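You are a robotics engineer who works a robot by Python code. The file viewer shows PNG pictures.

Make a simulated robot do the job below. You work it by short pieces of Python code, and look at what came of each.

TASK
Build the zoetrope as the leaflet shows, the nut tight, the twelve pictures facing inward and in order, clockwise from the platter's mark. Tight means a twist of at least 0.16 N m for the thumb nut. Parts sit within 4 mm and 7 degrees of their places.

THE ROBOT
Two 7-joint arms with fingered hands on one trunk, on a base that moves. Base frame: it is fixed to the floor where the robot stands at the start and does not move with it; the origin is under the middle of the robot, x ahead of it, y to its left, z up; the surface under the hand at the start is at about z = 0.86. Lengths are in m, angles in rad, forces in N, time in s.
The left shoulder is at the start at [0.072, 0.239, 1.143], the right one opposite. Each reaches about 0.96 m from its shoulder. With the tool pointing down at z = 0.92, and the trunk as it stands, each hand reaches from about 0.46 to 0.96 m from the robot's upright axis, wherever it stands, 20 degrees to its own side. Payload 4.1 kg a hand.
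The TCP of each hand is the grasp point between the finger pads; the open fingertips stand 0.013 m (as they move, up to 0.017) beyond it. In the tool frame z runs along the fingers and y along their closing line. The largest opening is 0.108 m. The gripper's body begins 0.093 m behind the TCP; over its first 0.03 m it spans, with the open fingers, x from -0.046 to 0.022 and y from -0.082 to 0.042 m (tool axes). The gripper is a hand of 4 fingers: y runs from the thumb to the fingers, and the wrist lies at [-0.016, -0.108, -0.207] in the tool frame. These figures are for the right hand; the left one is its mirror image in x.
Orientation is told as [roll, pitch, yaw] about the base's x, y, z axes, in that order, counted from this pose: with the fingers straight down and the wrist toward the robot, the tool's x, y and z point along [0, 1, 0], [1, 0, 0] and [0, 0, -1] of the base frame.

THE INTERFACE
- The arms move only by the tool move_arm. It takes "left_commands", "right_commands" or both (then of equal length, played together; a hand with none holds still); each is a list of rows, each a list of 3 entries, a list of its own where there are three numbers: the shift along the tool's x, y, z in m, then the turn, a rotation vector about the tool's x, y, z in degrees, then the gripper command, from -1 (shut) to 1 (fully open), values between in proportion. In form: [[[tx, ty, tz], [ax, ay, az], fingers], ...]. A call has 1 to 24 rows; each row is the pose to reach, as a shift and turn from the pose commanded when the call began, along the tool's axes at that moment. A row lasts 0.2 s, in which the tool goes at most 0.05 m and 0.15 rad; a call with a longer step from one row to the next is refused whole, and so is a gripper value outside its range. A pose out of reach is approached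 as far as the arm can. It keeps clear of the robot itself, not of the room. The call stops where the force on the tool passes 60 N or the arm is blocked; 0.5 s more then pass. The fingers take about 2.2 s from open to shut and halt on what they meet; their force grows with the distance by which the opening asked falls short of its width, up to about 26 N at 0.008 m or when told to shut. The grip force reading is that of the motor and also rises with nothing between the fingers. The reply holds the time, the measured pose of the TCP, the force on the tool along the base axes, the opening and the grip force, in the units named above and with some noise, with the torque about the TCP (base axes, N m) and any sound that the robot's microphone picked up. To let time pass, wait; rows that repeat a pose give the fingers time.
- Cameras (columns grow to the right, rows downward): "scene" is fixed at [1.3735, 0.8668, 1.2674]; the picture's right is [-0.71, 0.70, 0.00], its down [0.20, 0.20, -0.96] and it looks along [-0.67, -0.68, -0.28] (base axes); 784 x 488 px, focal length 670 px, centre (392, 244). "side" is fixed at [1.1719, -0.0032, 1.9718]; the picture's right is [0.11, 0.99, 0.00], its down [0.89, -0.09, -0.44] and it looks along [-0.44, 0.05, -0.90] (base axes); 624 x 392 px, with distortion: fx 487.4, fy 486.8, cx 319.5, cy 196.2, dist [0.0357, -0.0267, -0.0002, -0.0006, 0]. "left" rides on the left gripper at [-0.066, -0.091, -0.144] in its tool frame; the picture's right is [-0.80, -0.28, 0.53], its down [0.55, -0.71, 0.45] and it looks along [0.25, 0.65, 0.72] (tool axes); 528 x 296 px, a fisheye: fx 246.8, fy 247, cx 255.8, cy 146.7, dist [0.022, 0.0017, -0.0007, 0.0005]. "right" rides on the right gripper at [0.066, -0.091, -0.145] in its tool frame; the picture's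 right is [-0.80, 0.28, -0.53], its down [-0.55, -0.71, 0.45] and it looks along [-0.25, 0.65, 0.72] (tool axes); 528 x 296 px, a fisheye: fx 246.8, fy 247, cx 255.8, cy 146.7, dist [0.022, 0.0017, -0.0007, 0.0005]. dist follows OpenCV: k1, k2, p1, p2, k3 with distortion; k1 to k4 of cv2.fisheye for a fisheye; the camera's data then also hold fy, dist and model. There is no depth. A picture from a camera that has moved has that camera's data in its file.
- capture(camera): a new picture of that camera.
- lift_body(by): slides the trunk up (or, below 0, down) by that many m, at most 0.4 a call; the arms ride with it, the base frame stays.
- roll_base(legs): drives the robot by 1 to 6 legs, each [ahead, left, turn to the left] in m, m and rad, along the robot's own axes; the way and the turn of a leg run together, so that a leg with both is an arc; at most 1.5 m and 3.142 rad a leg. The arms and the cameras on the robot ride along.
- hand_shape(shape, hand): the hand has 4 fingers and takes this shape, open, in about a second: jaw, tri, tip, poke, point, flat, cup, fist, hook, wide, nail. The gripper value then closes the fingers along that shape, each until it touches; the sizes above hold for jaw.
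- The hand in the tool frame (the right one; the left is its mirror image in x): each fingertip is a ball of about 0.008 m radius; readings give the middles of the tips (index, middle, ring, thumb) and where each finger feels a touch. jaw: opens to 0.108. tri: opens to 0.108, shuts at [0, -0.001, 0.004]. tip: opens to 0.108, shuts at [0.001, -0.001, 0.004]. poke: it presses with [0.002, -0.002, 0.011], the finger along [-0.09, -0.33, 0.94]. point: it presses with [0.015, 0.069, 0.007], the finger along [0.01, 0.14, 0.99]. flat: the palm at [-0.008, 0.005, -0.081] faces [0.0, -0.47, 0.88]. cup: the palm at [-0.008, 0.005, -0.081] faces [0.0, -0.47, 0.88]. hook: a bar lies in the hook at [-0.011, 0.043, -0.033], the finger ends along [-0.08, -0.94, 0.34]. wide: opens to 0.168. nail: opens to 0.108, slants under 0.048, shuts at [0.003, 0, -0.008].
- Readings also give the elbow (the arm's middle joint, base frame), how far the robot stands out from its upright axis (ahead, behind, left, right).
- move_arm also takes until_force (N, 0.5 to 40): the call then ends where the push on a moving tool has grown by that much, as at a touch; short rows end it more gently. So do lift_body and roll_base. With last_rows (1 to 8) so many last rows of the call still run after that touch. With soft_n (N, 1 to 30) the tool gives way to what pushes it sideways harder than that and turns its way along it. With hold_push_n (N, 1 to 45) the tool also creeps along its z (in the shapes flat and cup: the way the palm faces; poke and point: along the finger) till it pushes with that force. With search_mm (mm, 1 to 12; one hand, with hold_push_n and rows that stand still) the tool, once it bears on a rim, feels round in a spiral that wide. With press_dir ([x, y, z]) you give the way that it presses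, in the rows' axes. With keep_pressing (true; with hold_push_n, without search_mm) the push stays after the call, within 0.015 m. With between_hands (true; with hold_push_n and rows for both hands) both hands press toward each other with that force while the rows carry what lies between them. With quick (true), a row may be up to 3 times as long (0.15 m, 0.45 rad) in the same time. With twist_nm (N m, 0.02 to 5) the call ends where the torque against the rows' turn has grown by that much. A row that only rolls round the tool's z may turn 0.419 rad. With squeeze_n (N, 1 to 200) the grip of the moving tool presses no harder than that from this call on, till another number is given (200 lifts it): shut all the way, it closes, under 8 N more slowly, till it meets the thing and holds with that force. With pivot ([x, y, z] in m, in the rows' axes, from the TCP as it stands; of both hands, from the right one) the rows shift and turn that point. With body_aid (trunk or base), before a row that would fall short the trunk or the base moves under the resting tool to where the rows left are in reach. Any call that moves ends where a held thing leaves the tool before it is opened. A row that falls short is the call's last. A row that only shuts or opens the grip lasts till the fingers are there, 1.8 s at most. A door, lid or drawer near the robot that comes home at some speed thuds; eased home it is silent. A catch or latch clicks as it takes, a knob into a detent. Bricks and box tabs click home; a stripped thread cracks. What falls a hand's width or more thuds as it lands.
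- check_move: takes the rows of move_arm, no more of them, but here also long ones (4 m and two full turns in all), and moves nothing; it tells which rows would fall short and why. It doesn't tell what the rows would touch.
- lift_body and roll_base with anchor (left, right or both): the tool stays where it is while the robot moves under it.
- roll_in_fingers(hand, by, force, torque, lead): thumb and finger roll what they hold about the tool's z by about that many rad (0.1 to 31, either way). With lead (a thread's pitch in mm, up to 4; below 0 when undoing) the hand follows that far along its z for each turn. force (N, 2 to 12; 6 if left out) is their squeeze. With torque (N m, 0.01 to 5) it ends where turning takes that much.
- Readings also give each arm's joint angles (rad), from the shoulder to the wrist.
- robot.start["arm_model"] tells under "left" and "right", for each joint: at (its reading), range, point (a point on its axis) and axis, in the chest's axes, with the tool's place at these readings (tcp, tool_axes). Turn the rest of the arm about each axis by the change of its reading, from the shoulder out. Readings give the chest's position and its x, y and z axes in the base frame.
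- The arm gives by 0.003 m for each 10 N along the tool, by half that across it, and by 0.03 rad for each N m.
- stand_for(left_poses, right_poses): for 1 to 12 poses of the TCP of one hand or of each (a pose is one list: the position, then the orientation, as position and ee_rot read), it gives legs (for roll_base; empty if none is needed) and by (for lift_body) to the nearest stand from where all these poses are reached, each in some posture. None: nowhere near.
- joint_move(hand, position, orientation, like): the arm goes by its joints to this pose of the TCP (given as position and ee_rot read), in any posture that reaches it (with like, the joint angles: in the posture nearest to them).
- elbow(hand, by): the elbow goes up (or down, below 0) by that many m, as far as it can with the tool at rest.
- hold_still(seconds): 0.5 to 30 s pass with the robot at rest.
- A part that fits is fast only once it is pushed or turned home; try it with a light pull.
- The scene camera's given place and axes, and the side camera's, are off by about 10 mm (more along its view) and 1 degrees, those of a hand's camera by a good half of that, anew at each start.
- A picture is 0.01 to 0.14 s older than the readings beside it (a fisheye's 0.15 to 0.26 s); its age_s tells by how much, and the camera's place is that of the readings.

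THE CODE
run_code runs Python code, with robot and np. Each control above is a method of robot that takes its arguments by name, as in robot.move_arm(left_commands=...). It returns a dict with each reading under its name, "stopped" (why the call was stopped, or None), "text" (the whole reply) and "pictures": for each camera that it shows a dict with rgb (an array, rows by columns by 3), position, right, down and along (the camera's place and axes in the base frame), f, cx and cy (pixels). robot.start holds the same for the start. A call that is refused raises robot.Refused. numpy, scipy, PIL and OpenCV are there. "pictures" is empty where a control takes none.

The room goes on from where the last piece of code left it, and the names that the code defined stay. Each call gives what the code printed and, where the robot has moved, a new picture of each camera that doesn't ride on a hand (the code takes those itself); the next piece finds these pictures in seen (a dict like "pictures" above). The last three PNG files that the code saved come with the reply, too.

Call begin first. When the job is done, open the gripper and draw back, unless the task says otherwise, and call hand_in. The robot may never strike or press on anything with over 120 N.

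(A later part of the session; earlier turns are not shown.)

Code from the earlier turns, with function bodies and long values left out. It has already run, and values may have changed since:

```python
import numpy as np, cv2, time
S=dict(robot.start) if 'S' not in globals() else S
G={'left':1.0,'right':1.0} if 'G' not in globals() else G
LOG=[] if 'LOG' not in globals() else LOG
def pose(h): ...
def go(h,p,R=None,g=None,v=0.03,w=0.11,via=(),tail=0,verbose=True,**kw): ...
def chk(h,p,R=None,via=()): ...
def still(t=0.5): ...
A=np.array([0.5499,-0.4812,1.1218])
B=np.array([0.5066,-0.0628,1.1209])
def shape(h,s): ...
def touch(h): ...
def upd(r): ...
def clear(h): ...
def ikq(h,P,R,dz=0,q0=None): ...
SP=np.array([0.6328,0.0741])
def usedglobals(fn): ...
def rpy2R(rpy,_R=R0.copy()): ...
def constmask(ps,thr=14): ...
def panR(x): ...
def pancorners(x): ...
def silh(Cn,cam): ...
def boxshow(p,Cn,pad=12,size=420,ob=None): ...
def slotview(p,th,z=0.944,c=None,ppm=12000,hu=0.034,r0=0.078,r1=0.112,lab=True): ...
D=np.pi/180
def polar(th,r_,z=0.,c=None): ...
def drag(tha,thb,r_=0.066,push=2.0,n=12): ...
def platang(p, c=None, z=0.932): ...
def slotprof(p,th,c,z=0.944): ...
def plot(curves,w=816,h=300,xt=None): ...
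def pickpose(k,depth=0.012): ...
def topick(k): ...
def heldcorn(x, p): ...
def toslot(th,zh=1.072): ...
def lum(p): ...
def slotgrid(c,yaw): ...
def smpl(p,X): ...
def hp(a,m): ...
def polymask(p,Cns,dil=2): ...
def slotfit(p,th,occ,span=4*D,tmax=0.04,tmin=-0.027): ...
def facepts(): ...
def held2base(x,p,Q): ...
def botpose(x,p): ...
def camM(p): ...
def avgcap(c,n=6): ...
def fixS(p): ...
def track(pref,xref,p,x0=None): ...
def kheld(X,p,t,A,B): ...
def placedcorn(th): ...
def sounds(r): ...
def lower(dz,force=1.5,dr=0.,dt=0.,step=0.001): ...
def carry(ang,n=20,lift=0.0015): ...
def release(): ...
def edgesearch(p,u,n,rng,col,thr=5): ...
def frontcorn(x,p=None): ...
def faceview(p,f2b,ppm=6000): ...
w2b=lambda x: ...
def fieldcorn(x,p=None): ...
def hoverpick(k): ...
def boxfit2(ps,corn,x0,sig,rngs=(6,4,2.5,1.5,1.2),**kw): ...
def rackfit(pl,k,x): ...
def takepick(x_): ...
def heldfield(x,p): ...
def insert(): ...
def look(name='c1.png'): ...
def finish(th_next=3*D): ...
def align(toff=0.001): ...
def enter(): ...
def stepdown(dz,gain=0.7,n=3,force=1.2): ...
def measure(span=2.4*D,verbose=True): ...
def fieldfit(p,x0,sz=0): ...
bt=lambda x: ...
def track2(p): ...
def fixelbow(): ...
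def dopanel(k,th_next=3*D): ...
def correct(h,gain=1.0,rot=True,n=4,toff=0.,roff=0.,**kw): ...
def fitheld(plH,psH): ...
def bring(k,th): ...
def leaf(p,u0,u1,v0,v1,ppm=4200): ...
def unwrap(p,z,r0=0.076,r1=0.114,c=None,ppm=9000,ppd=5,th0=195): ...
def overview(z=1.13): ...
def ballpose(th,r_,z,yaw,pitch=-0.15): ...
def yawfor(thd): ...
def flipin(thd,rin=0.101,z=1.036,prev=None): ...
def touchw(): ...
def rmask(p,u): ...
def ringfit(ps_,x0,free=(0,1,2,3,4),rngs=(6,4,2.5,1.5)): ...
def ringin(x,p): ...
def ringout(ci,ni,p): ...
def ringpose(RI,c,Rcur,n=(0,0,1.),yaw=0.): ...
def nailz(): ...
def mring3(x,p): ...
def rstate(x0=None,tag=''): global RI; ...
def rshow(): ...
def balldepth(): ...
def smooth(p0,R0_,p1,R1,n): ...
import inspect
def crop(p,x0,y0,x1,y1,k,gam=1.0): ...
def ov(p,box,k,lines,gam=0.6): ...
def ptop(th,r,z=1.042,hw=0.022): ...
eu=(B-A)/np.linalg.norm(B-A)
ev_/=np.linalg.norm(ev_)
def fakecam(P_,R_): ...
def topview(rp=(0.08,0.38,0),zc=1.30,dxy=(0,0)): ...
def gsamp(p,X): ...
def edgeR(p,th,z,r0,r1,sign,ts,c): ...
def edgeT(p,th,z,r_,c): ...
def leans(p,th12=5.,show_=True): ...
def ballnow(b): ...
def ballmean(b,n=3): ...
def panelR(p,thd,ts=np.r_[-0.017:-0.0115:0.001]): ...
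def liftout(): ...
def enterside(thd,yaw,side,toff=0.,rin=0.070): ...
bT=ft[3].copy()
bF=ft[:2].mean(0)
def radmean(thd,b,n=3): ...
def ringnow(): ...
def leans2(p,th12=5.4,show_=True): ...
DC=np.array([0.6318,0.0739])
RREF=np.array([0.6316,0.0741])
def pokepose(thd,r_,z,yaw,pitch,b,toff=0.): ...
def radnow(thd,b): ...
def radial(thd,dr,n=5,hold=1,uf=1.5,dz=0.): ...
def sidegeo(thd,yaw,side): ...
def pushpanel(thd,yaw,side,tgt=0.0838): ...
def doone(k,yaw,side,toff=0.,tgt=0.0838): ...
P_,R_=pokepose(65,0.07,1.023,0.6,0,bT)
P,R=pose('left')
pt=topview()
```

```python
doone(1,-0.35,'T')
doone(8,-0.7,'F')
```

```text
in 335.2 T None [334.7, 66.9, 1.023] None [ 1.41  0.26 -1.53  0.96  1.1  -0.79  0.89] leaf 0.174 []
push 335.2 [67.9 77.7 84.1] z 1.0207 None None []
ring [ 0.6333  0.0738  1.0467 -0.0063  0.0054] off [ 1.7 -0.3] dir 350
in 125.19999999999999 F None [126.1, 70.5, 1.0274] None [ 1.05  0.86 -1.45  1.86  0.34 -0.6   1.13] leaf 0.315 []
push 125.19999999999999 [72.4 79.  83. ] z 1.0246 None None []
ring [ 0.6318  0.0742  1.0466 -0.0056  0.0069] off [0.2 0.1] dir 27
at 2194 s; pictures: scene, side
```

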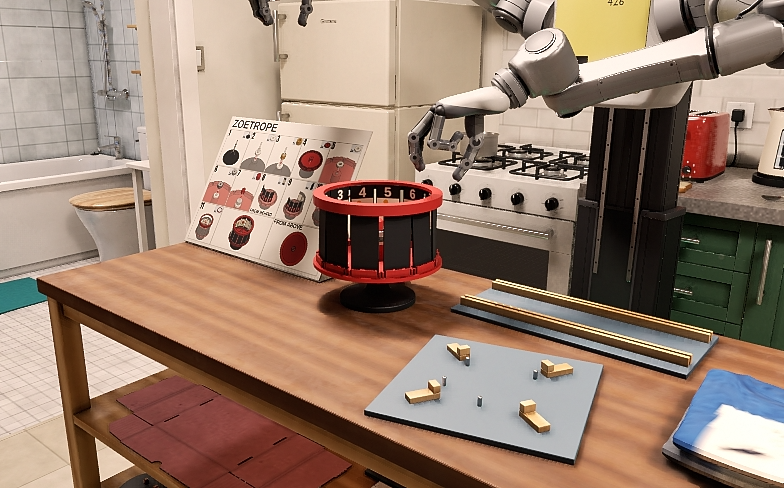

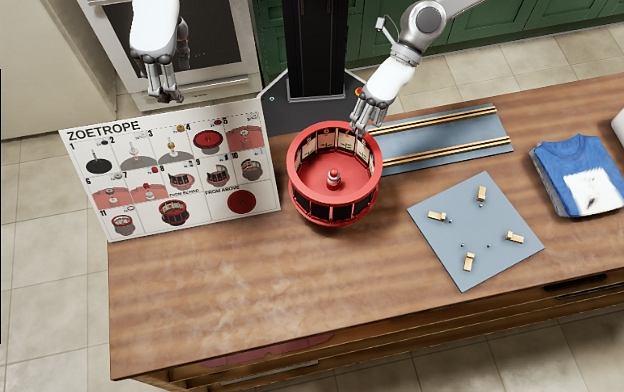

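```python
doone(2,-0.7,'T')
P_,R_=pokepose(95,0.068,1.027,-1.0,-0.28,bF); print(chk('left',P_,R_), np.round(ikq('left',P_,R_)[0],2))
doone(9,-1.0,'F')
```

```text
in 305.2 T None [304.2, 69.6, 1.0234] None [ 1.47  0.26 -1.61  0.99  1.36 -0.64  0.5 ] leaf 0.168 []
push 305.2 [70.  77.2 84.9] z 1.0198 None None []
ring [ 0.6331  0.0744  1.0468 -0.0051  0.0043] off [1.5 0.3] dir 11
every row is in reach
left fingertips at the last pose, as now bent (base frame): [[0.619, 0.136, 1.025], [0.635, 0.147, 1.026], [0.62, 0.202, 1.077], [0.597, 0.194, 1.01]] [ 1.17  0.86 -1.5   1.68  1.1  -0.28  0.3 ]
in 95.19999999999999 F None [96.1, 67.2, 1.029] None [ 1.25  0.87 -1.63  1.68  1.05 -0.2   0.42] leaf 0.355 []
push 95.19999999999999 [71.7 78.2 85.5] z 1.0231 None None []
ring [ 0.6321  0.0739  1.0466 -0.0063  0.0067] off [ 0.5 -0.2] dir 338
at 2228 s; pictures: scene, side
```

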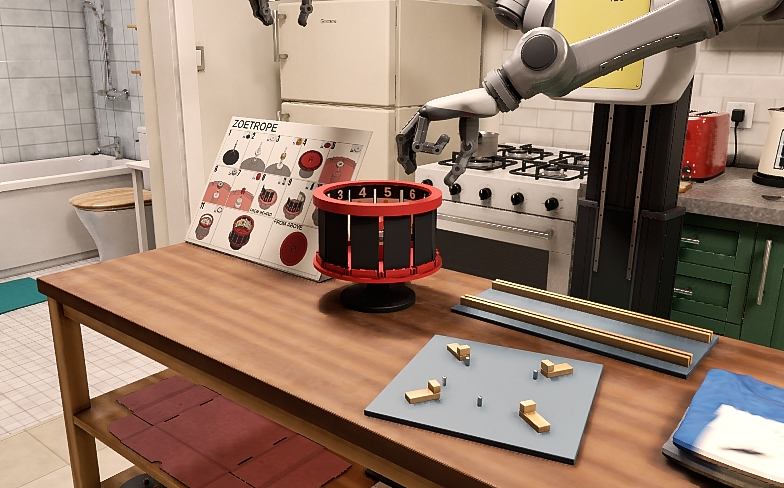

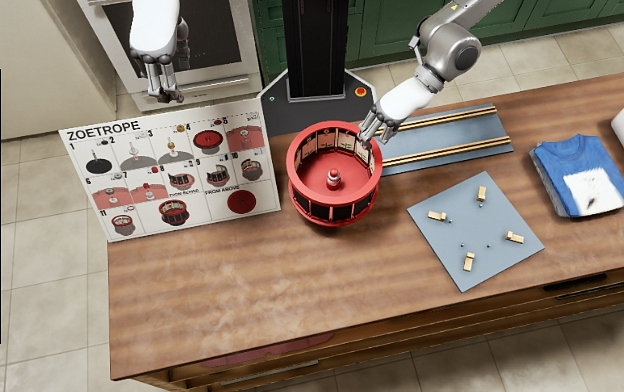

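```python
doone(3,-1.05,'T')
def leafd(X):
    X=np.atleast_2d(X); d=X-A; a=np.clip(d@eu,-0.005,np.linalg.norm(B-A)+0.008); b=np.clip(d@ev_,-0.005,0.30)
    return np.linalg.norm(d-a[:,None]*eu-b[:,None]*ev_,axis=1)
HP=np.array([[-0.009,0.031,0.004],[-0.009,0.05,-0.036],[-0.009,0.03,-0.085],[0.003,-0.031,0.003],[0,-0.055,-0.04],[-0.066,-0.091,-0.144],[-0.025,-0.04,-0.1],[0.016,-0.108,-0.207]])
for thd,yaw,side,toff in ((245,-1.4,'T',0.006),(215,0.1,'F',0)):
    pitch,z,b,dr=sidegeo(thd,yaw,side); P_,R_=pokepose(thd,0.085,z-0.004,yaw,pitch,b,toff)
    print(thd,np.round(leafd(P_+HP@R_.T),3),np.round(ikq('left',P_,R_)[0],2))
```

```text
in 275.2 T None [275.1, 72.4, 1.0252] None [ 1.51  0.28 -1.61  1.07  1.68 -0.6   0.01] leaf 0.173 []
push 275.2 [72.2 77.8 83.2] z 1.0185 None None []
ring [ 0.6323  0.0746  1.0467 -0.0042  0.0045] off [0.7 0.5] dir 36
245 [0.028 0.049 0.073 0.053 0.082 0.107 0.078 0.192] [ 1.43  0.3  -1.44  1.13  1.78 -0.74 -0.43]
215 [0.064 0.072 0.069 0.093 0.099 0.092 0.06  0.165] [ 1.08  0.3  -1.45  1.74  0.16 -1.65  1.78]
at 2244 s; pictures: scene, side
```

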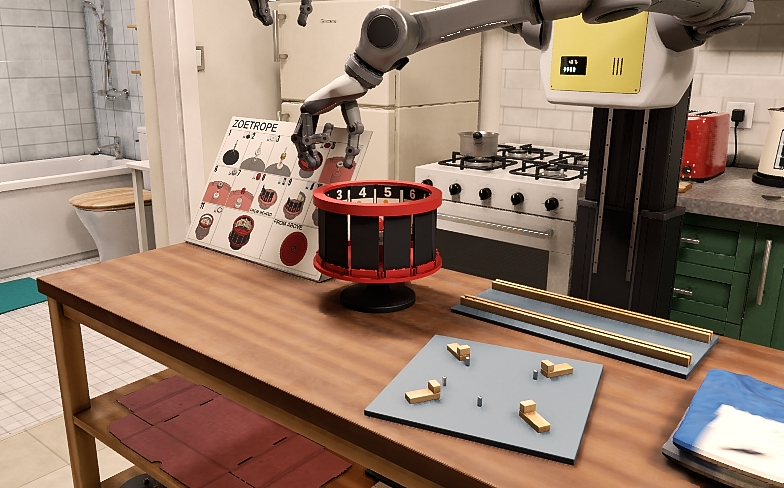

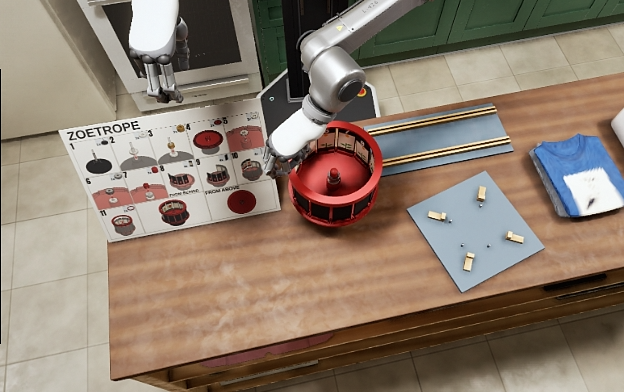

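```python
r=enterside(245.2,-1.4,'T',0.006)
P,R=pose('left'); print(np.round(leafd(P+HP@R.T),3))
pl=avgcap('left',2); crop(pl,130,20,480,296,5,0.7).save('c2.png')
```

```text
in 245.2 T None [250.0, 71.5, 1.0231] None [ 1.45  0.31 -1.46  1.1   1.86 -0.76 -0.49] leaf 0.182 []
[0.037 0.058 0.082 0.068 0.097 0.122 0.093 0.206]
at 2249 s; pictures: scene, side, c2.png
```

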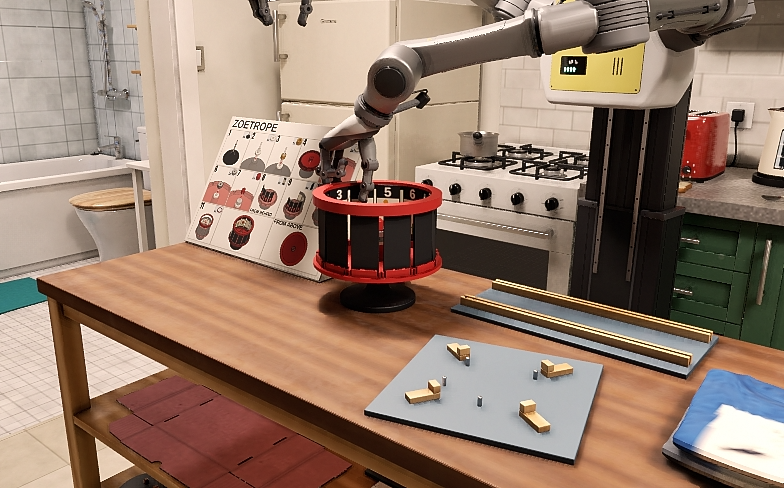

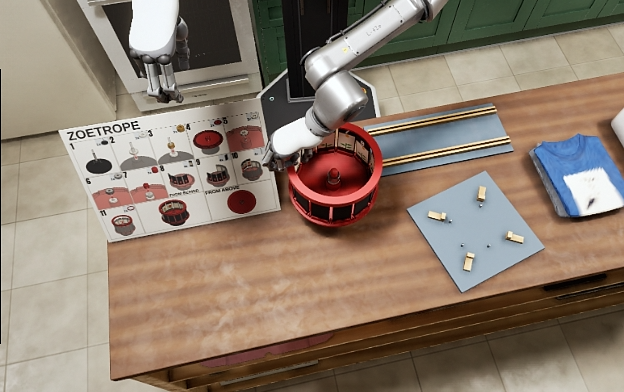

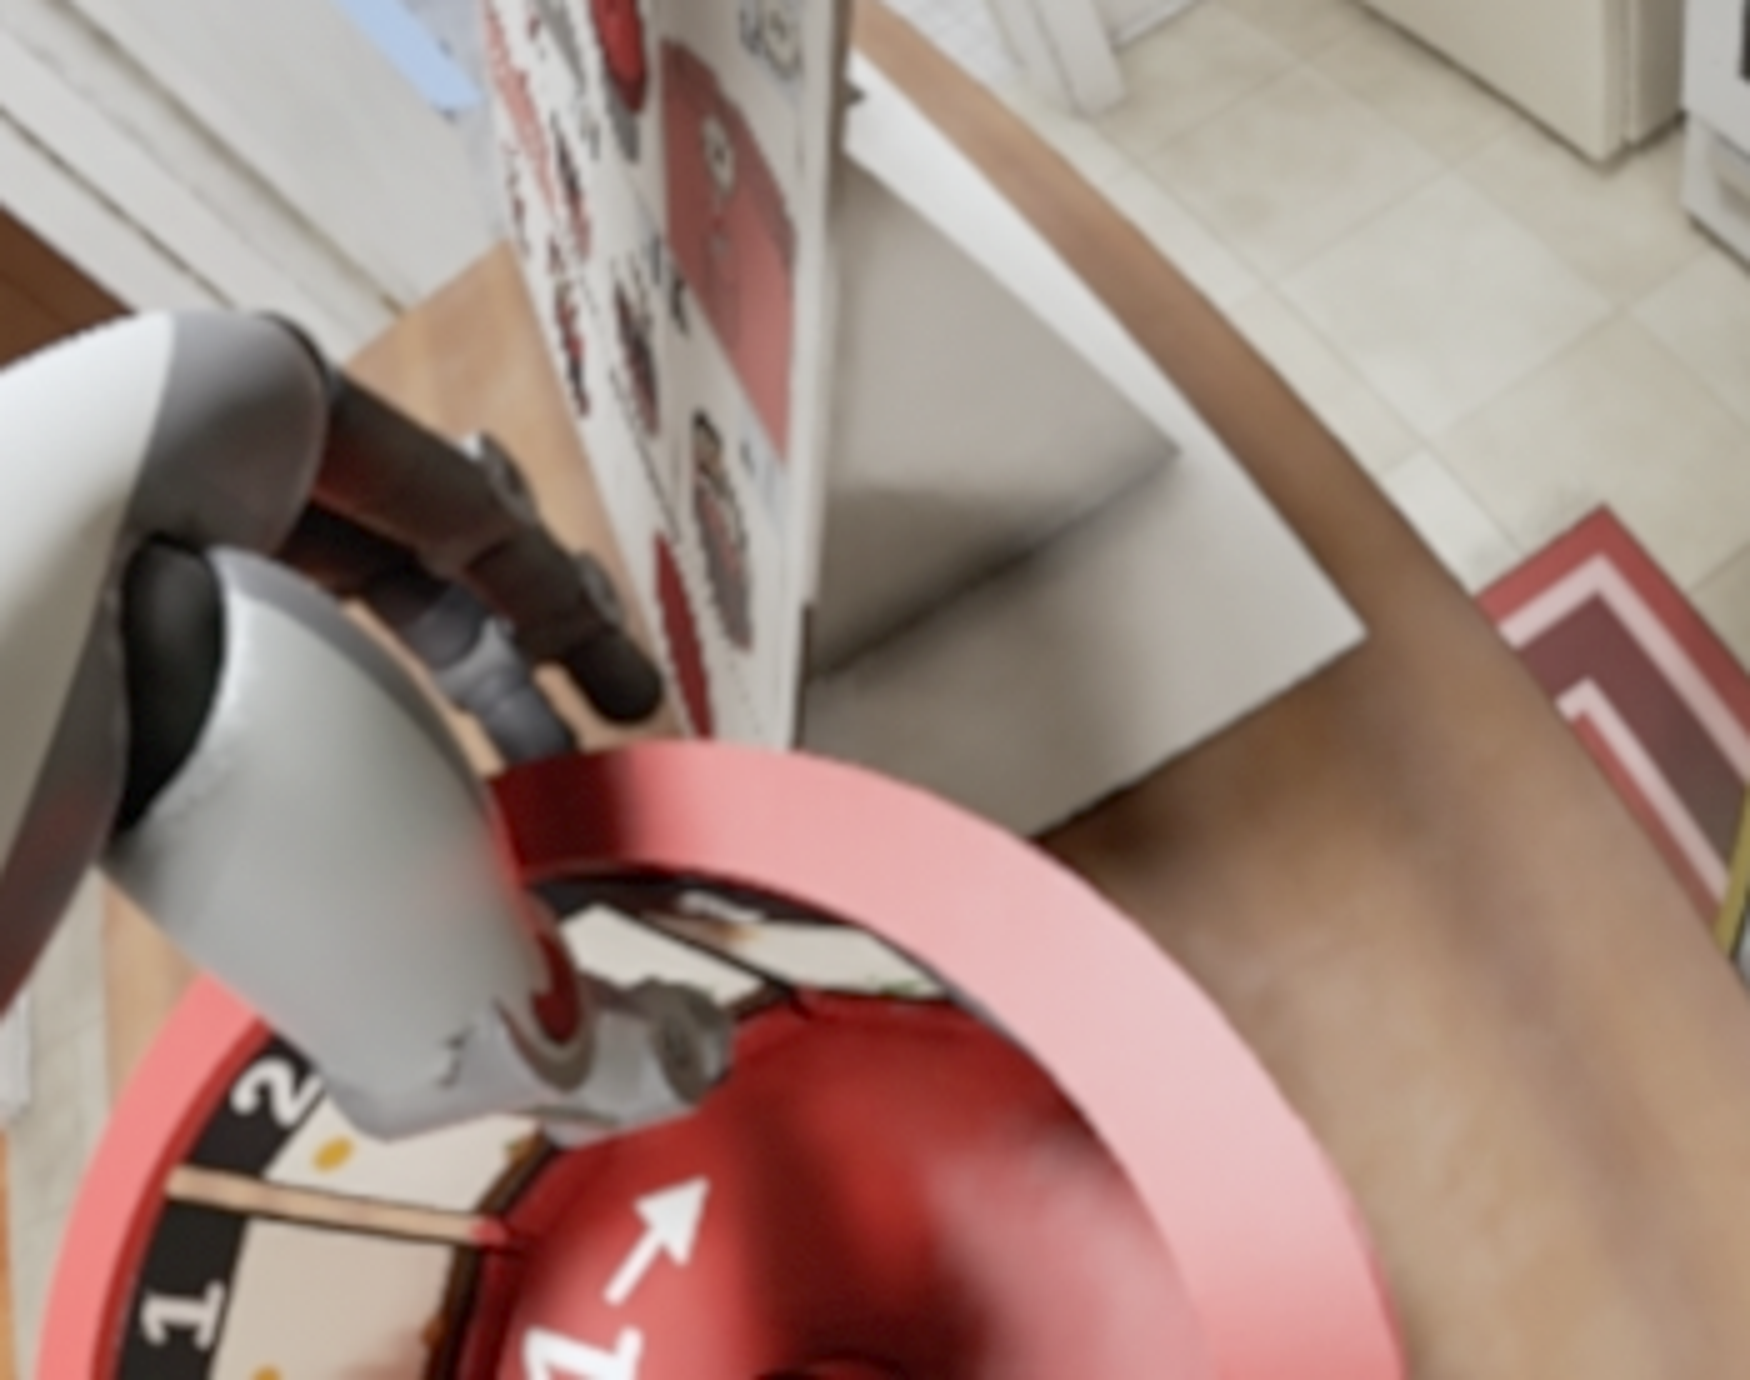

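```python
pushpanel(245.2,-1.4,'T'); liftout()
x_=ringnow(); print(x_,np.round((x_[:2]-RREF)*1e3,1))
go('left',np.array([0.62,0.08,1.11]),rpy2R([0,-0.1,-0.5]),v=0.02,w=0.09,tail=1,verbose=False)
print(np.round(S['left_joint angles'],2))
pitch,z,b,dr=sidegeo(215.2,0.1,'F'); P_,R_=pokepose(215.2,0.068,z,0.1,pitch,b)
go('left',np.r_[P_[:2],1.10],R_,v=0.02,w=0.09,tail=1,verbose=False)
P,R=pose('left'); print(np.round(S['left_joint angles'],2),np.round(leafd(P+HP@R.T),3),np.round(clear('left'),3))
```

```text
push 245.2 [70.8 75.1 83.5] z 1.0185 None None []
[ 0.6322  0.0744  1.0466 -0.0009  0.0076] [0.6 0.3]
[ 1.51  0.7  -1.63  1.73  0.83 -0.79  1.25]
[ 1.46  0.43 -1.63  1.87  0.54 -1.59  2.  ] [0.094 0.114 0.111 0.085 0.082 0.115 0.082 0.204] [0.505 0.492 0.226 0.215 0.174]
at 2265 s; pictures: scene, side
```

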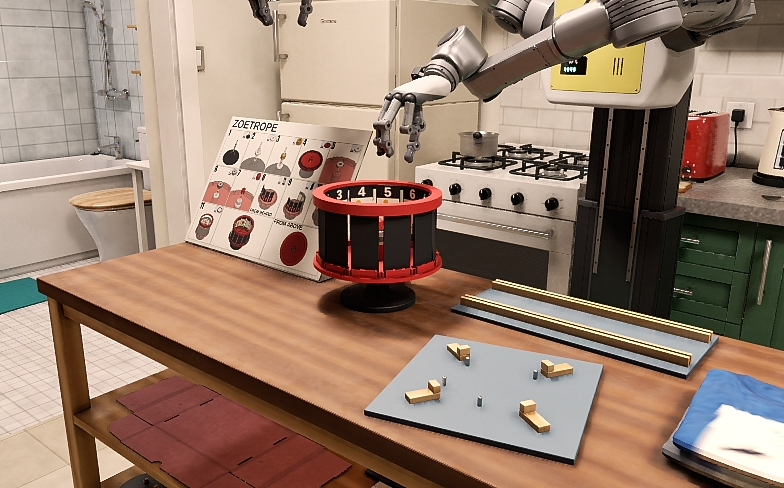

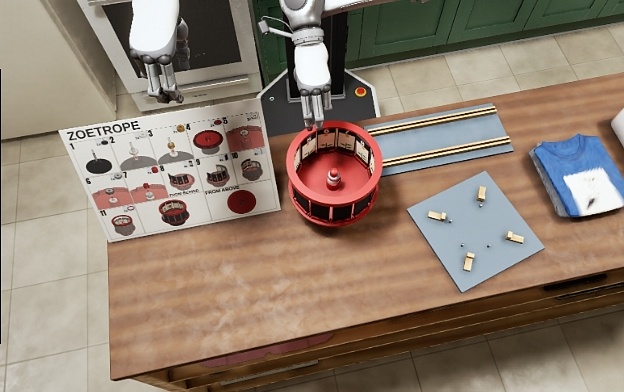

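```python
doone(5,0.1,'F')
go('left',np.array([0.60,0.10,1.125]),rpy2R([0,0,0]),v=0.02,w=0.09,verbose=False)
pt=topview(); xr,res,cc=leans2(pt)
crop(pt,235,55,485,296,6,0.7).save('c1.png')
```

```text
in 215.2 F None [215.3, 68.6, 1.0264] None [ 1.35  0.38 -1.72  1.78  0.41 -1.52  2.05] leaf 0.137 []
push 215.2 [72.3 77.6 84.8] z 1.0233 None None []
ring [ 0.6312  0.0709  1.0466 -0.0056  0.0051] off [-0.4 -3.2] dir 263
ring [0.6324 0.0696 1.0469] drum centre [0.633  0.0727] ring offset mm [-0.6 -3.2] th12 4.76
 k  theta  r_fieldtop r_fieldbot lean foot
[[  1.  334.6  89.5  91.7  -2.   92.5]
 [  2.  304.6  94.2  93.3   0.8  93. ]
 [  3.  274.4  93.4  92.9   0.5  92.7]
 [  4.  244.8  93.4  93.    0.4  92.9]
 [  5.  215.1  91.9  92.5  -0.6  92.7]
 [  6.  184.9  93.2  92.9   0.3  92.8]
 [  7.  154.7  93.1  92.8   0.2  92.7]
 [  8.  124.8  86.8  91.4  -4.1  92.9]
 [  9.   94.8  90.3  92.2  -1.7  92.8]
 [ 10.   64.8  92.   92.7  -0.6  92.9]
 [ 11.   34.6  92.5  92.9  -0.4  93.1]
 [ 12.    5.1  93.3  93.2   0.1  93.1]]
at 2285 s; pictures: scene, side, c1.png
```

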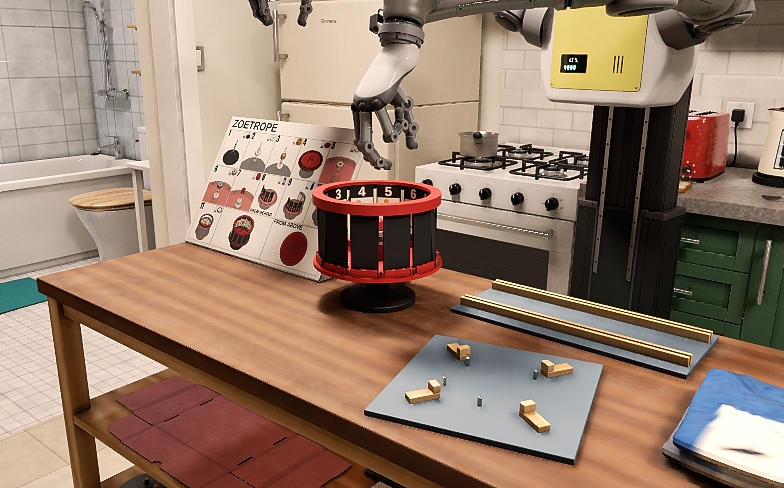

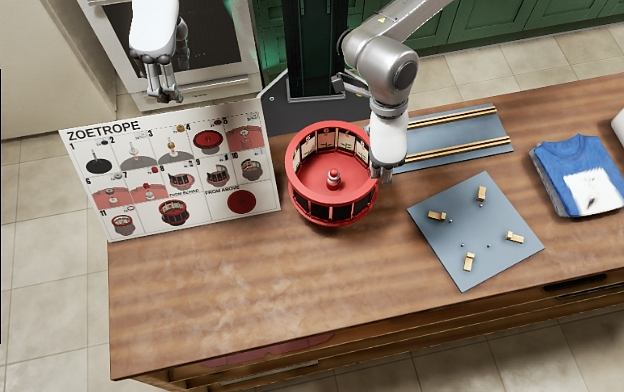

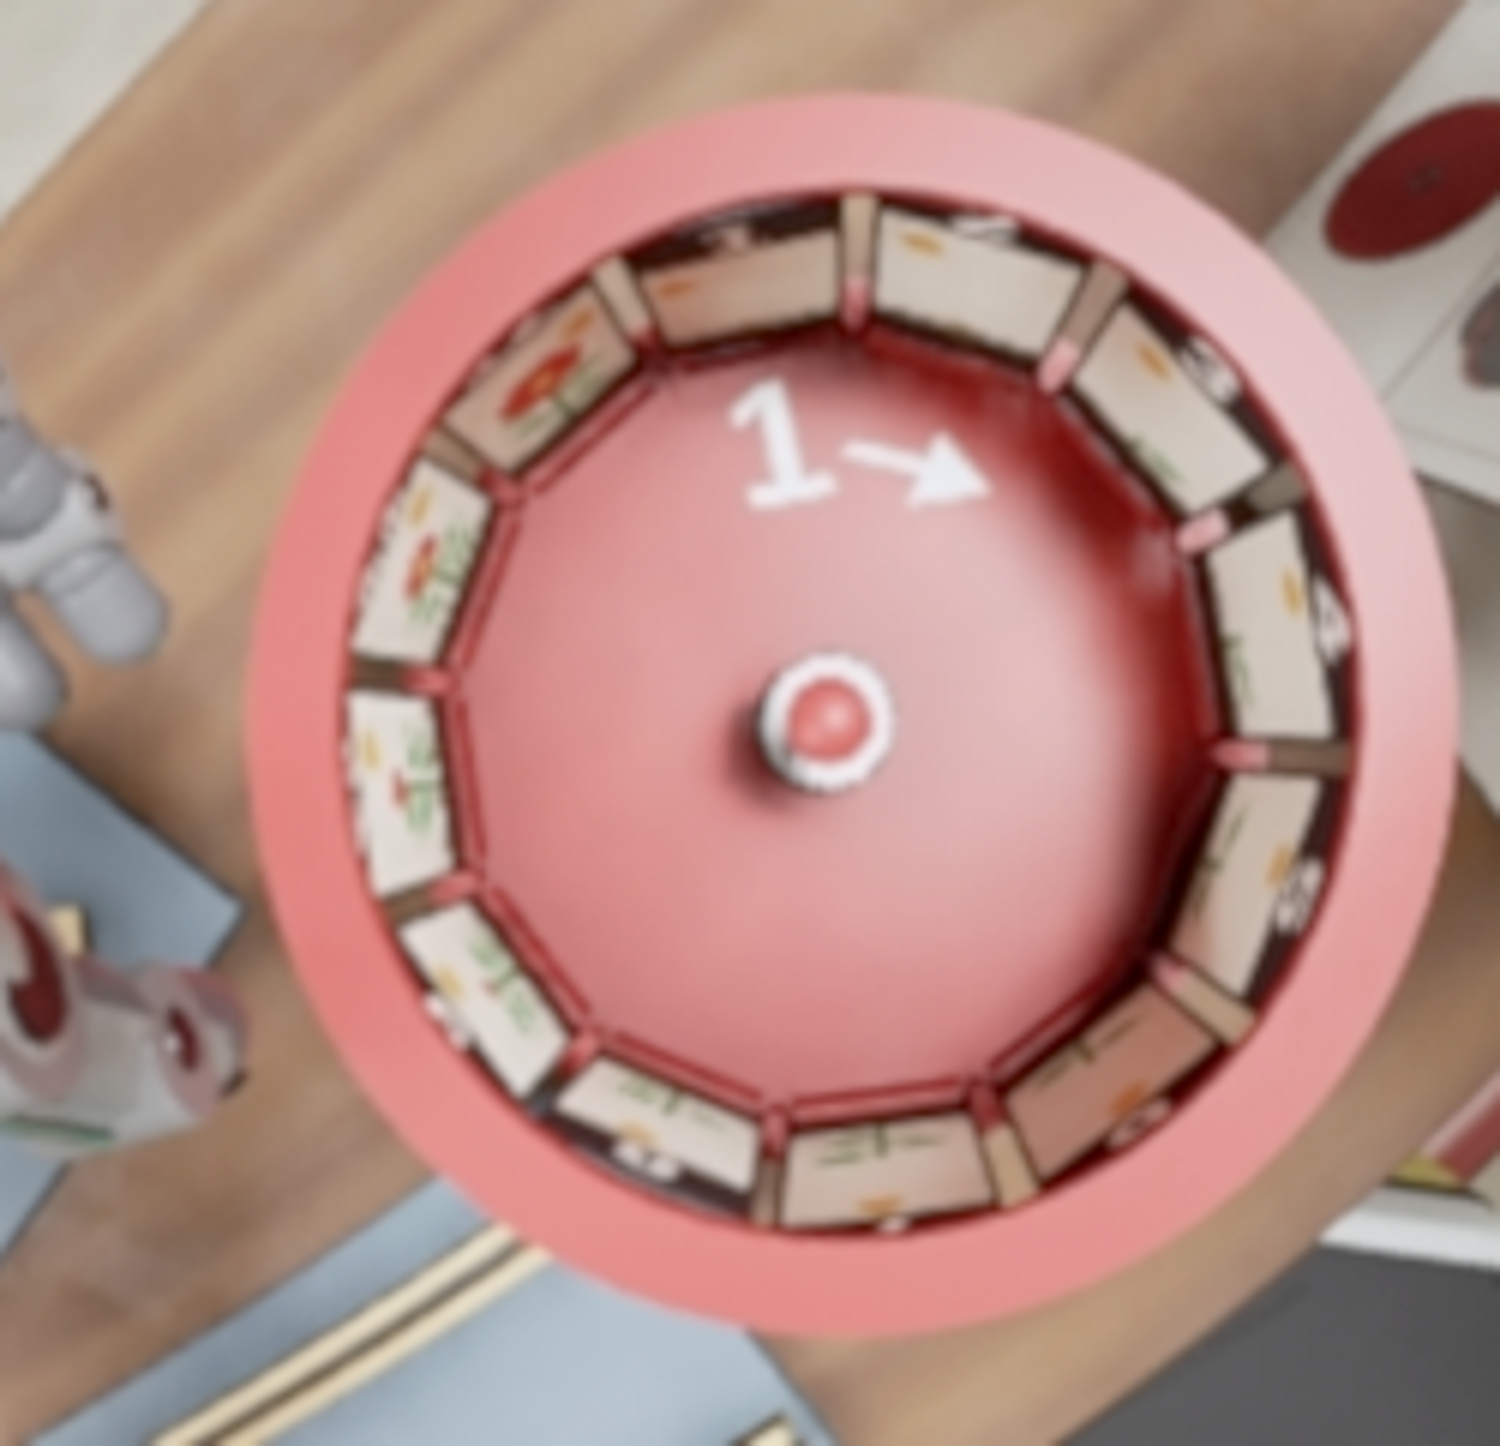

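```python
doone(8,-0.7,'F',tgt=0.0845)
go('left',np.array([0.62,0.14,1.125]),rpy2R([0,0,-0.3]),v=0.02,w=0.09,verbose=False)
pt=topview(); xr,res,cc=leans2(pt)
```

```text
in 125.19999999999999 F None [125.3, 69.7, 1.0267] None [ 1.01  0.85 -1.4   1.86  0.38 -0.61  1.06] leaf 0.315 []
push 125.19999999999999 [71.7 77.2 85.8] z 1.0245 None None []
ring [ 0.6308  0.0713  1.0466 -0.0061  0.0066] off [-0.8 -2.8] dir 254
ring [0.631  0.0714 1.0466] drum centre [0.6315 0.0743] ring offset mm [-0.6 -2.9] th12 5.05
 k  theta  r_fieldtop r_fieldbot lean foot
[[  1.  334.9  89.6  91.8  -1.9  92.5]
 [  2.  304.8  94.1  93.3   0.7  93. ]
 [  3.  274.7  93.3  92.9   0.4  92.7]
 [  4.  245.   93.4  93.    0.4  92.8]
 [  5.  215.3  91.8  92.6  -0.7  92.9]
 [  6.  185.2  93.3  93.    0.3  92.8]
 [  7.  154.9  93.2  93.    0.2  92.9]
 [  8.  125.   92.5  92.8  -0.3  93. ]
 [  9.   95.1  90.4  92.2  -1.7  92.9]
 [ 10.   64.9  92.3  92.6  -0.3  92.7]
 [ 11.   35.   92.6  92.9  -0.3  93. ]
 [ 12.    5.5  93.3  93.2   0.1  93.2]]
at 2307 s; pictures: scene, side
```

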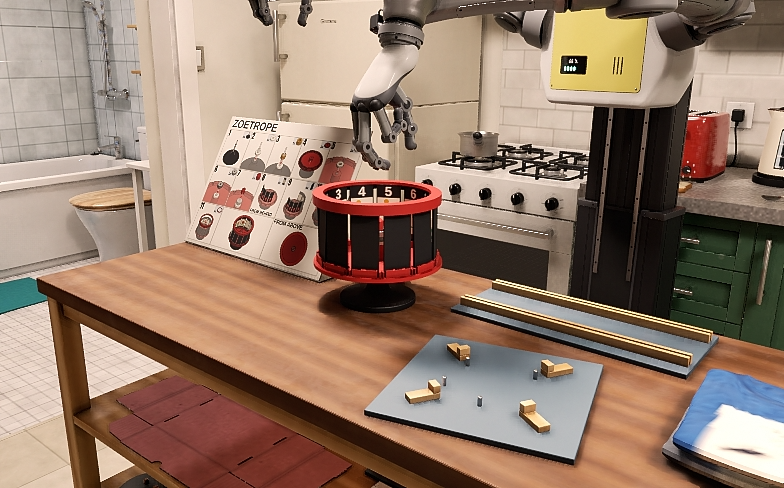

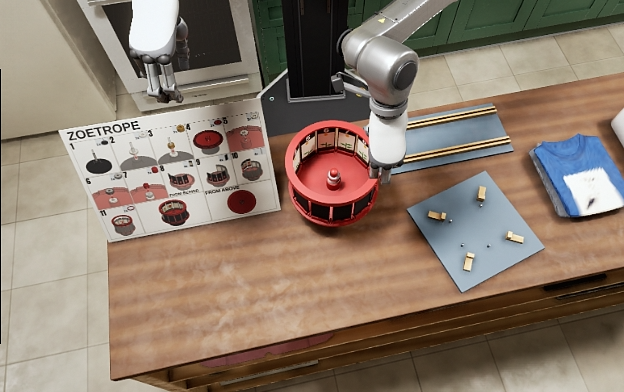

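```python
go('left',np.array([0.63,0.16,1.11]),rpy2R([0,-0.1,-0.6]),v=0.02,w=0.09,verbose=False)
doone(9,-1.0,'F',tgt=0.0848)
go('left',np.array([0.63,0.16,1.125]),rpy2R([0,0,-0.4]),v=0.02,w=0.09,verbose=False)
pt=topview(); xr,res,cc=leans2(pt)
```

```text
in 95.19999999999999 F None [95.8, 68.7, 1.0264] None [ 1.19  0.87 -1.52  1.69  1.13 -0.28  0.3 ] leaf 0.356 []
push 95.19999999999999 [73.2 76.8 85.7] z 1.0242 None None []
ring [ 0.6311  0.0728  1.0466 -0.0056  0.0065] off [-0.5 -1.3] dir 249
ring [0.6311 0.0726 1.0471] drum centre [0.6313 0.0746] ring offset mm [-0.2 -2. ] th12 5.33
 k  theta  r_fieldtop r_fieldbot lean foot
[[  1.  335.2  89.4  91.8  -2.2  92.6]
 [  2.  305.1  93.5  93.    0.4  92.9]
 [  3.  274.9  93.4  92.9   0.5  92.7]
 [  4.  245.3  93.5  93.    0.4  92.9]
 [  5.  215.6  91.1  92.3  -1.1  92.7]
 [  6.  185.6  93.3  93.    0.3  92.8]
 [  7.  155.3  93.2  93.2   0.   93.2]
 [  8.  125.3  93.1  92.9   0.2  92.8]
 [  9.   95.4  92.9  93.   -0.2  93.1]
 [ 10.   65.2  93.2  93.1   0.   93.1]
 [ 11.   35.2  93.4  93.2   0.2  93.1]
 [ 12.    5.7  93.5  93.2   0.3  93. ]]
at 2331 s; pictures: scene, side
```

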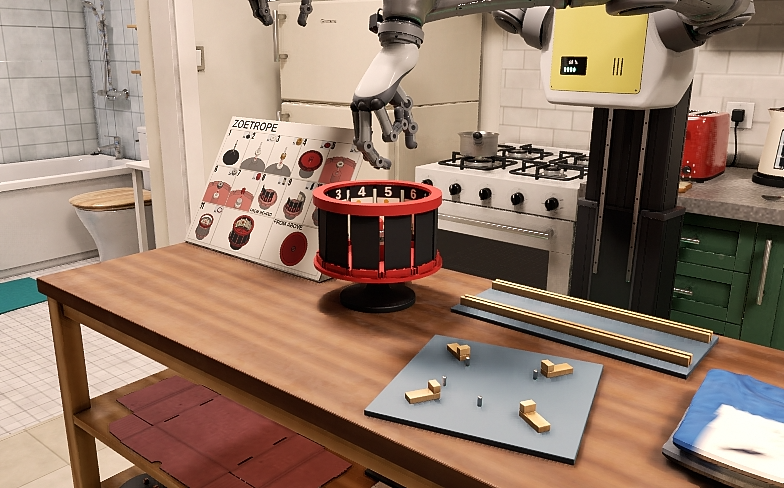

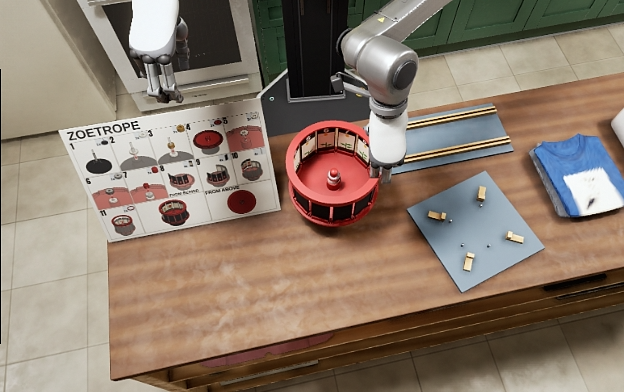

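```python
doone(1,-0.35,'T',tgt=0.0845)
P,R=pose('left'); go('left',P+[-0.01,0.02,0.035],R,v=0.02,verbose=False)
pt=topview(); xr,res,cc=leans2(pt)
```

```text
in 335.2 T None [334.7, 69.6, 1.0238] None [ 1.4   0.25 -1.5   0.94  1.07 -0.81  0.87] leaf 0.173 []
push 335.2 [70.4 78.9 84.2] z 1.0188 None None []
ring [ 0.6319  0.0725  1.0466 -0.0048  0.0059] off [ 0.3 -1.6] dir 281
ring [0.6323 0.0717 1.0467] drum centre [0.6324 0.0735] ring offset mm [-0.  -1.9] th12 5.36
 k  theta  r_fieldtop r_fieldbot lean foot
[[  1.  335.4  91.2  92.4  -1.   92.7]
 [  2.  305.1  93.4  93.1   0.3  93. ]
 [  3.  275.   93.4  92.9   0.4  92.8]
 [  4.  245.4  93.4  93.    0.3  92.9]
 [  5.  215.6  90.9  92.3  -1.2  92.7]
 [  6.  185.5  93.2  92.9   0.3  92.7]
 [  7.  155.3  93.3  93.    0.3  92.8]
 [  8.  125.3  93.1  93.    0.1  92.9]
 [  9.   95.4  92.9  92.8   0.   92.8]
 [ 10.   65.2  93.1  92.8   0.3  92.7]
 [ 11.   35.4  93.4  93.1   0.2  93. ]
 [ 12.    5.7  93.5  93.2   0.2  93.1]]
at 2353 s; pictures: scene, side
```

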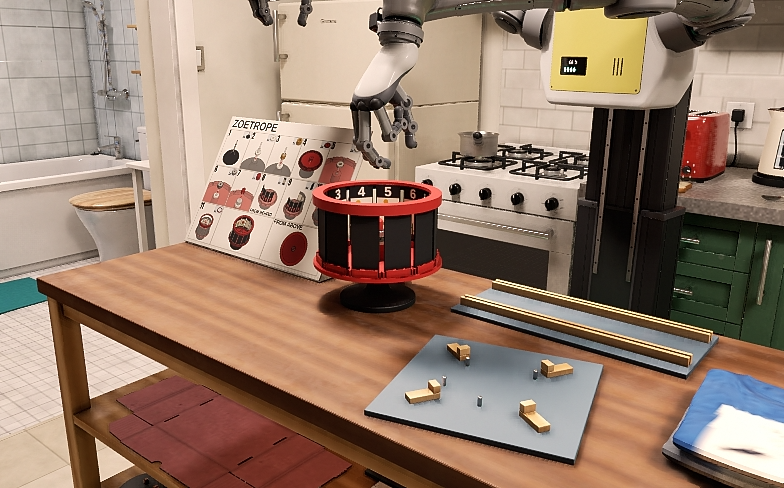

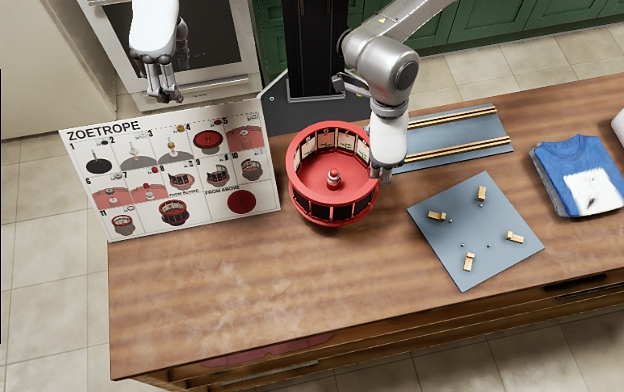

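```python
for i in range(690,765):
    r=LOG[i]
    if isinstance(r,dict) and 'left_position' in r: print(i,r['time'],r['left_position'],r['left_contact_force'],r.get('left_mean force',''),r['left_gripper_width'],r['left_gripper_force'],r['left_shape'],(r['stopped'] or '')[:30],sounds(r) if 'heard' in r['text'] else '')
print(LOG[744]['text'])
```

```text
690 981.7 [0.7224, 0.418, 1.0196] [0.1, 0.0, -0.5]  0.0379 0.1 tri  
691 982.6 [0.7224, 0.4178, 1.0195] [0.3, 0.1, -0.4]  0.1031 0.0 tip  
692 985.0 [0.7224, 0.4179, 1.0195] [0.0, 0.8, -0.7] [-0.03, 0.03, -0.01] 0.0254 0.1 tip  
693 986.3 [0.75, 0.4707, 0.9489] [-0.6, 1.0, -0.1]  0.0277 0.1 tip  
694 986.8 [0.7498, 0.4707, 0.9493] [-0.4, -0.3, -0.2] [-0.04, 0.07, 0.06] 0.0277 0.0 tip  
695 988.7 [0.7511, 0.4696, 0.9118] [0.3, -0.4, 0.2]  0.0277 0.0 tip  
696 989.2 [0.7518, 0.4685, 0.9119] [-0.3, 0.6, -0.7]  0.0277 0.1 tip  
697 989.9 [0.7515, 0.4687, 0.9115] [-0.3, 1.3, 0.7]  0.0277 0.0 tip  
698 990.4 [0.7515, 0.4687, 0.9115] [0.5, 0.0, -0.3] [0.13, -0.19, -0.37] 0.0277 0.1 tip  
699 994.9 [0.7487, 0.4655, 0.8814] [0.5, 0.6, -0.3]  0.0277 0.1 tip  
700 995.8 [0.751, 0.4685, 0.8811] [-0.3, -1.3, 1.8]  0.0279 0.0 tip  
701 996.6 [0.7518, 0.4683, 0.8805] [-0.4, -1.7, 1.8]  0.0284 0.0 tip  
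702 998.2 [0.752, 0.4684, 0.8809] [0.8, -0.2, 3.2] [0.28, -0.19, 3.48] 0.0151 4.2 tip  
703 998.7 [0.752, 0.4684, 0.8809] [0.0, -0.1, 3.7] [1.14, -0.34, 2.59] 0.0151 4.3 tip  
704 1000.2 [0.7514, 0.4685, 0.8884] [-0.4, 0.3, -0.6]  0.015 4.6 tip  
705 1001.2 [0.7514, 0.4684, 0.8883] [0.2, 0.1, 0.1] [-0.09, -0.28, -0.03] 0.015 4.7 tip  
706 1002.9 [0.7509, 0.4673, 0.8995] [-0.1, -0.5, 0.7]  0.015 3.9 tip  
707 1003.9 [0.7509, 0.4675, 0.8994] [0.2, -0.3, -0.4] [-0.07, -0.35, -0.02] 0.015 4.2 tip  
708 1009.0 [0.6353, 0.075, 1.0481] [-0.4, -0.3, -0.2]  0.0152 4.0 tip  
709 1010.9 [0.6348, 0.0739, 1.0135] [-0.5, 0.4, 0.3]  0.0152 4.7 tip  
710 1011.8 [0.6343, 0.0723, 1.0135] [-0.4, -0.2, 0.1]  0.0141 4.3 tip  
711 1012.7 [0.633, 0.0732, 1.0133] [0.1, -0.4, -0.6]  0.0139 4.1 tip  
712 1013.6 [0.6338, 0.074, 1.0127] [-0.2, 0.7, 0.9]  0.0147 3.6 tip  
713 1014.1 [0.6337, 0.0739, 1.0128] [-0.5, -0.1, 0.0] [0.37, -0.03, -0.14] 0.0141 4.2 tip  
714 1017.8 [0.6347, 0.0723, 1.0129] [0.0, 0.1, -0.3]  0.0142 4.8 tip  
715 1018.7 [0.6343, 0.0718, 1.0127] [-0.1, 0.6, 1.0]  0.0145 4.7 tip  
716 1019.6 [0.6333, 0.0713, 1.0122] [0.3, 0.6, 0.6]  0.0145 4.8 tip  
717 1020.5 [0.6323, 0.0724, 1.0122] [-0.2, 0.2, 0.2]  0.0148 4.4 tip  
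718 1021.4 [0.632, 0.072, 1.012] [-0.7, -1.0, -0.2]  0.015 4.3 tip  
719 1024.3 [0.6338, 0.0737, 1.0018] [0.9, -0.3, -0.2]  0.0134 4.6 tip  
720 1027.3 [0.6332, 0.0726, 0.9956] [0.5, -0.1, 1.4]  0.0146 4.4 tip stopped in row 12 (left hand): 
721 1028.1 [0.6335, 0.0724, 0.9965] [1.6, -1.1, 0.8] [1.52, -0.35, 0.61] 0.0147 4.7 tip  
722 1030.0 [0.6331, 0.0724, 0.9964] [0.7, 0.6, 0.1] [0.46, -0.17, 0.25] 0.0295 0.1 tip  
723 1031.4 [0.6331, 0.0725, 1.0365] [-0.1, -0.3, -1.2]  0.0295 0.2 tip  
724 1032.4 [0.6335, 0.071, 1.0702] [0.0, 0.4, -0.3]  0.0295 0.0 tip  
725 1034.0 [0.6331, 0.0709, 1.0702] [0.1, -0.7, 0.7]  0.0 0.2 poke  
726 1035.0 [0.6326, 0.0765, 1.0354] [-0.8, 0.0, -0.7]  0.0 0.1 poke  
727 1036.3 [0.6372, 0.0777, 1.0207] [0.4, 0.7, 0.5]  0.0 0.0 poke  
728 1037.2 [0.638, 0.0752, 1.0207] [0.2, 0.1, 0.4]  0.0 0.0 poke  
729 1037.9 [0.6379, 0.0744, 1.0219] [1.1, 0.1, 0.6]  0.0 0.0 poke  
730 1038.6 [0.6376, 0.0738, 1.02] [-1.2, 0.0, -0.1]  0.0 0.0 poke  
731 1039.3 [0.6357, 0.0719, 1.0217] [-0.3, 0.9, -0.1]  0.0 0.1 poke  
732 1040.8 [0.6298, 0.0718, 1.0222] [0.3, 0.8, -0.1]  0.0 0.1 poke  
733 1041.4 [0.629, 0.0744, 1.0223] [0.0, 0.2, -0.5]  0.0 0.2 poke  
734 1042.0 [0.6292, 0.0745, 1.0211] [-0.3, 0.6, 0.8]  0.0 0.1 poke  
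735 1042.7 [0.6306, 0.0741, 1.0214] [0.1, 0.0, 0.0]  0.0 0.1 poke  
736 1043.3 [0.6299, 0.0763, 1.0207] [0.1, -0.2, -1.3]  0.0 0.0 poke  
737 1045.7 [0.6293, 0.0771, 1.0149] [-0.2, 0.5, 0.5]  0.0 0.0 poke stopped in row 9 (left hand):  
738 1047.3 [0.6296, 0.077, 1.0147] [0.1, -0.3, 2.2]  0.0 0.1 poke stopped in row 6 (left hand):  
739 1047.8 [0.6296, 0.077, 1.0147] [-0.1, 0.1, 1.5] [-0.3, 0.0, 1.16] 0.0 0.0 poke  
740 1049.3 [0.6298, 0.0775, 1.0147] [-0.2, -0.8, 1.4]  0.0 0.1 poke stopped in row 5 (left hand):  
741 1049.8 [0.629, 0.0771, 1.0149] [0.3, -0.2, 1.1] [0.13, 0.39, 0.71] 0.0 0.1 poke  
742 1051.7 [0.6298, 0.0754, 1.0155] [1.1, 0.1, 1.6]  0.0 0.2 poke stopped in row 7 (left hand):  
743 1052.2 [0.6283, 0.0777, 1.0153] [-0.9, 0.0, 2.9] [-0.67, -0.19, 1.61] 0.0 0.0 poke  
744 1053.7 [0.6291, 0.0762, 1.0444] [0.2, -0.3, -1.0]  0.0 0.1 poke  ['heard: snap']
745 1054.9 [0.6299, 0.0778, 1.0221] [-0.5, -0.7, -1.0]  0.0 0.0 poke  
746 1055.4 [0.6316, 0.0765, 1.0205] [-0.2, 0.8, 0.1]  0.0 0.0 poke  
747 1056.4 [0.6288, 0.076, 1.0188] [-0.9, 0.2, -0.7]  0.0 0.1 poke  
748 1056.8 [0.6291, 0.0761, 1.0187] [-0.1, -0.7, 0.1]  0.0 0.1 poke  
749 1057.7 [0.6292, 0.0762, 1.0184] [-0.5, 0.8, 0.6]  0.0 0.1 poke  
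750 1059.8 [0.6303, 0.0774, 1.0143] [-0.6, -0.8, 0.7]  0.0 0.0 poke stopped in row 8 (left hand):  
751 1062.2 [0.6299, 0.0773, 1.0143] [-1.6, 1.9, 6.3] [-0.86, 0.66, 7.27] 0.0 0.2 poke  
752 1063.6 [0.6296, 0.0768, 1.0414] [-0.4, 0.2, -0.7]  0.0 0.1 poke  
753 1065.1 [0.5926, 0.1009, 1.1607] [-0.4, 0.3, -1.3]  0.0 0.1 poke  
754 1065.6 [0.5928, 0.1009, 1.1603] [-0.5, 0.6, 0.3] [-0.24, 0.4, -0.12] 0.0 0.0 poke  
755 1066.9 [0.6204, 0.2006, 1.1688] [0.0, 0.2, 0.1]  0.0 0.0 poke  
756 1068.7 [0.5404, 0.1519, 1.1699] [-1.1, 0.2, 0.5]  0.0 0.0 poke  
757 1069.8 [0.5406, 0.1534, 1.2027] [1.5, 1.0, 0.5]  0.0 0.1 poke  
758 1070.7 [0.5404, 0.1531, 1.2031] [-0.3, 0.0, -1.1]  0.1039 0.0 tri  
759 1073.3 [0.5407, 0.1538, 1.2041] [-0.1, -0.1, -0.3] [0.03, -0.04, 0.02] 0.0318 0.1 tri  
760 1075.9 [0.5402, 0.2495, 1.0402] [0.6, 0.2, -0.4]  0.0312 0.1 tri  
761 1076.4 [0.5401, 0.2494, 1.0402] [-0.9, -0.3, -0.3] [-0.24, 0.37, -0.11] 0.0312 0.0 tri  
762 1078.1 [0.53, 0.3799, 1.0405] [0.4, 0.5, -0.2]  0.0312 0.0 tri  
763 1078.6 [0.5295, 0.3807, 1.0392] [-0.9, 0.1, -0.1] [0.06, 0.24, 0.01] 0.0312 0.0 tri  
764 1080.0 [0.5103, 0.4984, 1.0411] [-0.3, -0.6, 0.3]  0.0312 0.1 tri  
time: 1053.7
left_position: [0.6291, 0.0762, 1.0444]
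left_ee_rot: [-0.005, -0.01, -0.006]
left_contact_force: [0.2, -0.3, -1.0]
left_torque: [0.0, 0.02, 0.01]
left_gripper_width: 0.0
left_gripper_force: 0.1
left_shape: poke
left_fingertips: [[-0.0035, -0.001, 0.0028], [0.0098, -0.0042, -0.051], [0.0267, -0.0084, -0.0598], [-0.0057, -0.0037, -0.0444]]
left_joint angles: [1.642, 0.503, -1.674, 1.827, 0.927, -1.276, 1.859]
left_elbow: [0.473, 0.4205, 1.3287]
right_position: [0.6999, -0.1487, 1.3143]
right_ee_rot: [0.002, -0.005, -0.305]
right_contact_force: [-0.3, -0.5, 0.3]
right_torque: [-0.02, 0.02, -0.01]
right_gripper_width: 0.05
right_gripper_force: 0.1
right_shape: tri
right_fingertips: [[0.01, 0.0318, 0.0036], [-0.0085, 0.0317, 0.0041], [-0.0266, -0.0074, -0.0601], [-0.0034, -0.0336, 0.003]]
right_joint angles: [2.126, 1.154, -1.948, 1.307, -1.424, 1.134, -2.309]
right_elbow: [0.3279, -0.2978, 1.5112]
left joints allow a turn about the tool's z of: [1.047, -1.571]
trunk travel left (down, up): [-0.779, 0.161]
robot x, y, heading: [0.0009, 0.1465, -0.003]
stands out: [0.767, 0.293, 0.336, 0.532]
chest position: [-0.0192, 0.1488, 1.2747]
chest axes: [[0.9999, -0.0023, 0.0155], [0.0022, 1.0, 0.0013], [-0.0155, -0.0013, 0.9999]]
heard: snap
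stops so far: 1
at 2353 s; pictures: none, as the robot has not moved
```

```python
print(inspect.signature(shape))
go('left',np.array([0.635,0.085,1.17]),rpy2R([0,0,0.05]),v=0.02,w=0.09,tail=1,verbose=False)
shape('left','wide'); print(G)
ft=np.mean([still(0.5)['left_fingertips'] for _ in range(4)],0); print(np.round(ft,4),S['left_gripper_width'])
ps=avgcap('scene',2); crop(ps,280,0,480,240,6,0.7).save('c1.png')
```

```text
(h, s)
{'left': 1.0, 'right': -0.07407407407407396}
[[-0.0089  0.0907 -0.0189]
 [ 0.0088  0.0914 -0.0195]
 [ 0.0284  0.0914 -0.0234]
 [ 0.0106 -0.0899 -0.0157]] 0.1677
at 2358 s; pictures: scene, side, c1.png
```

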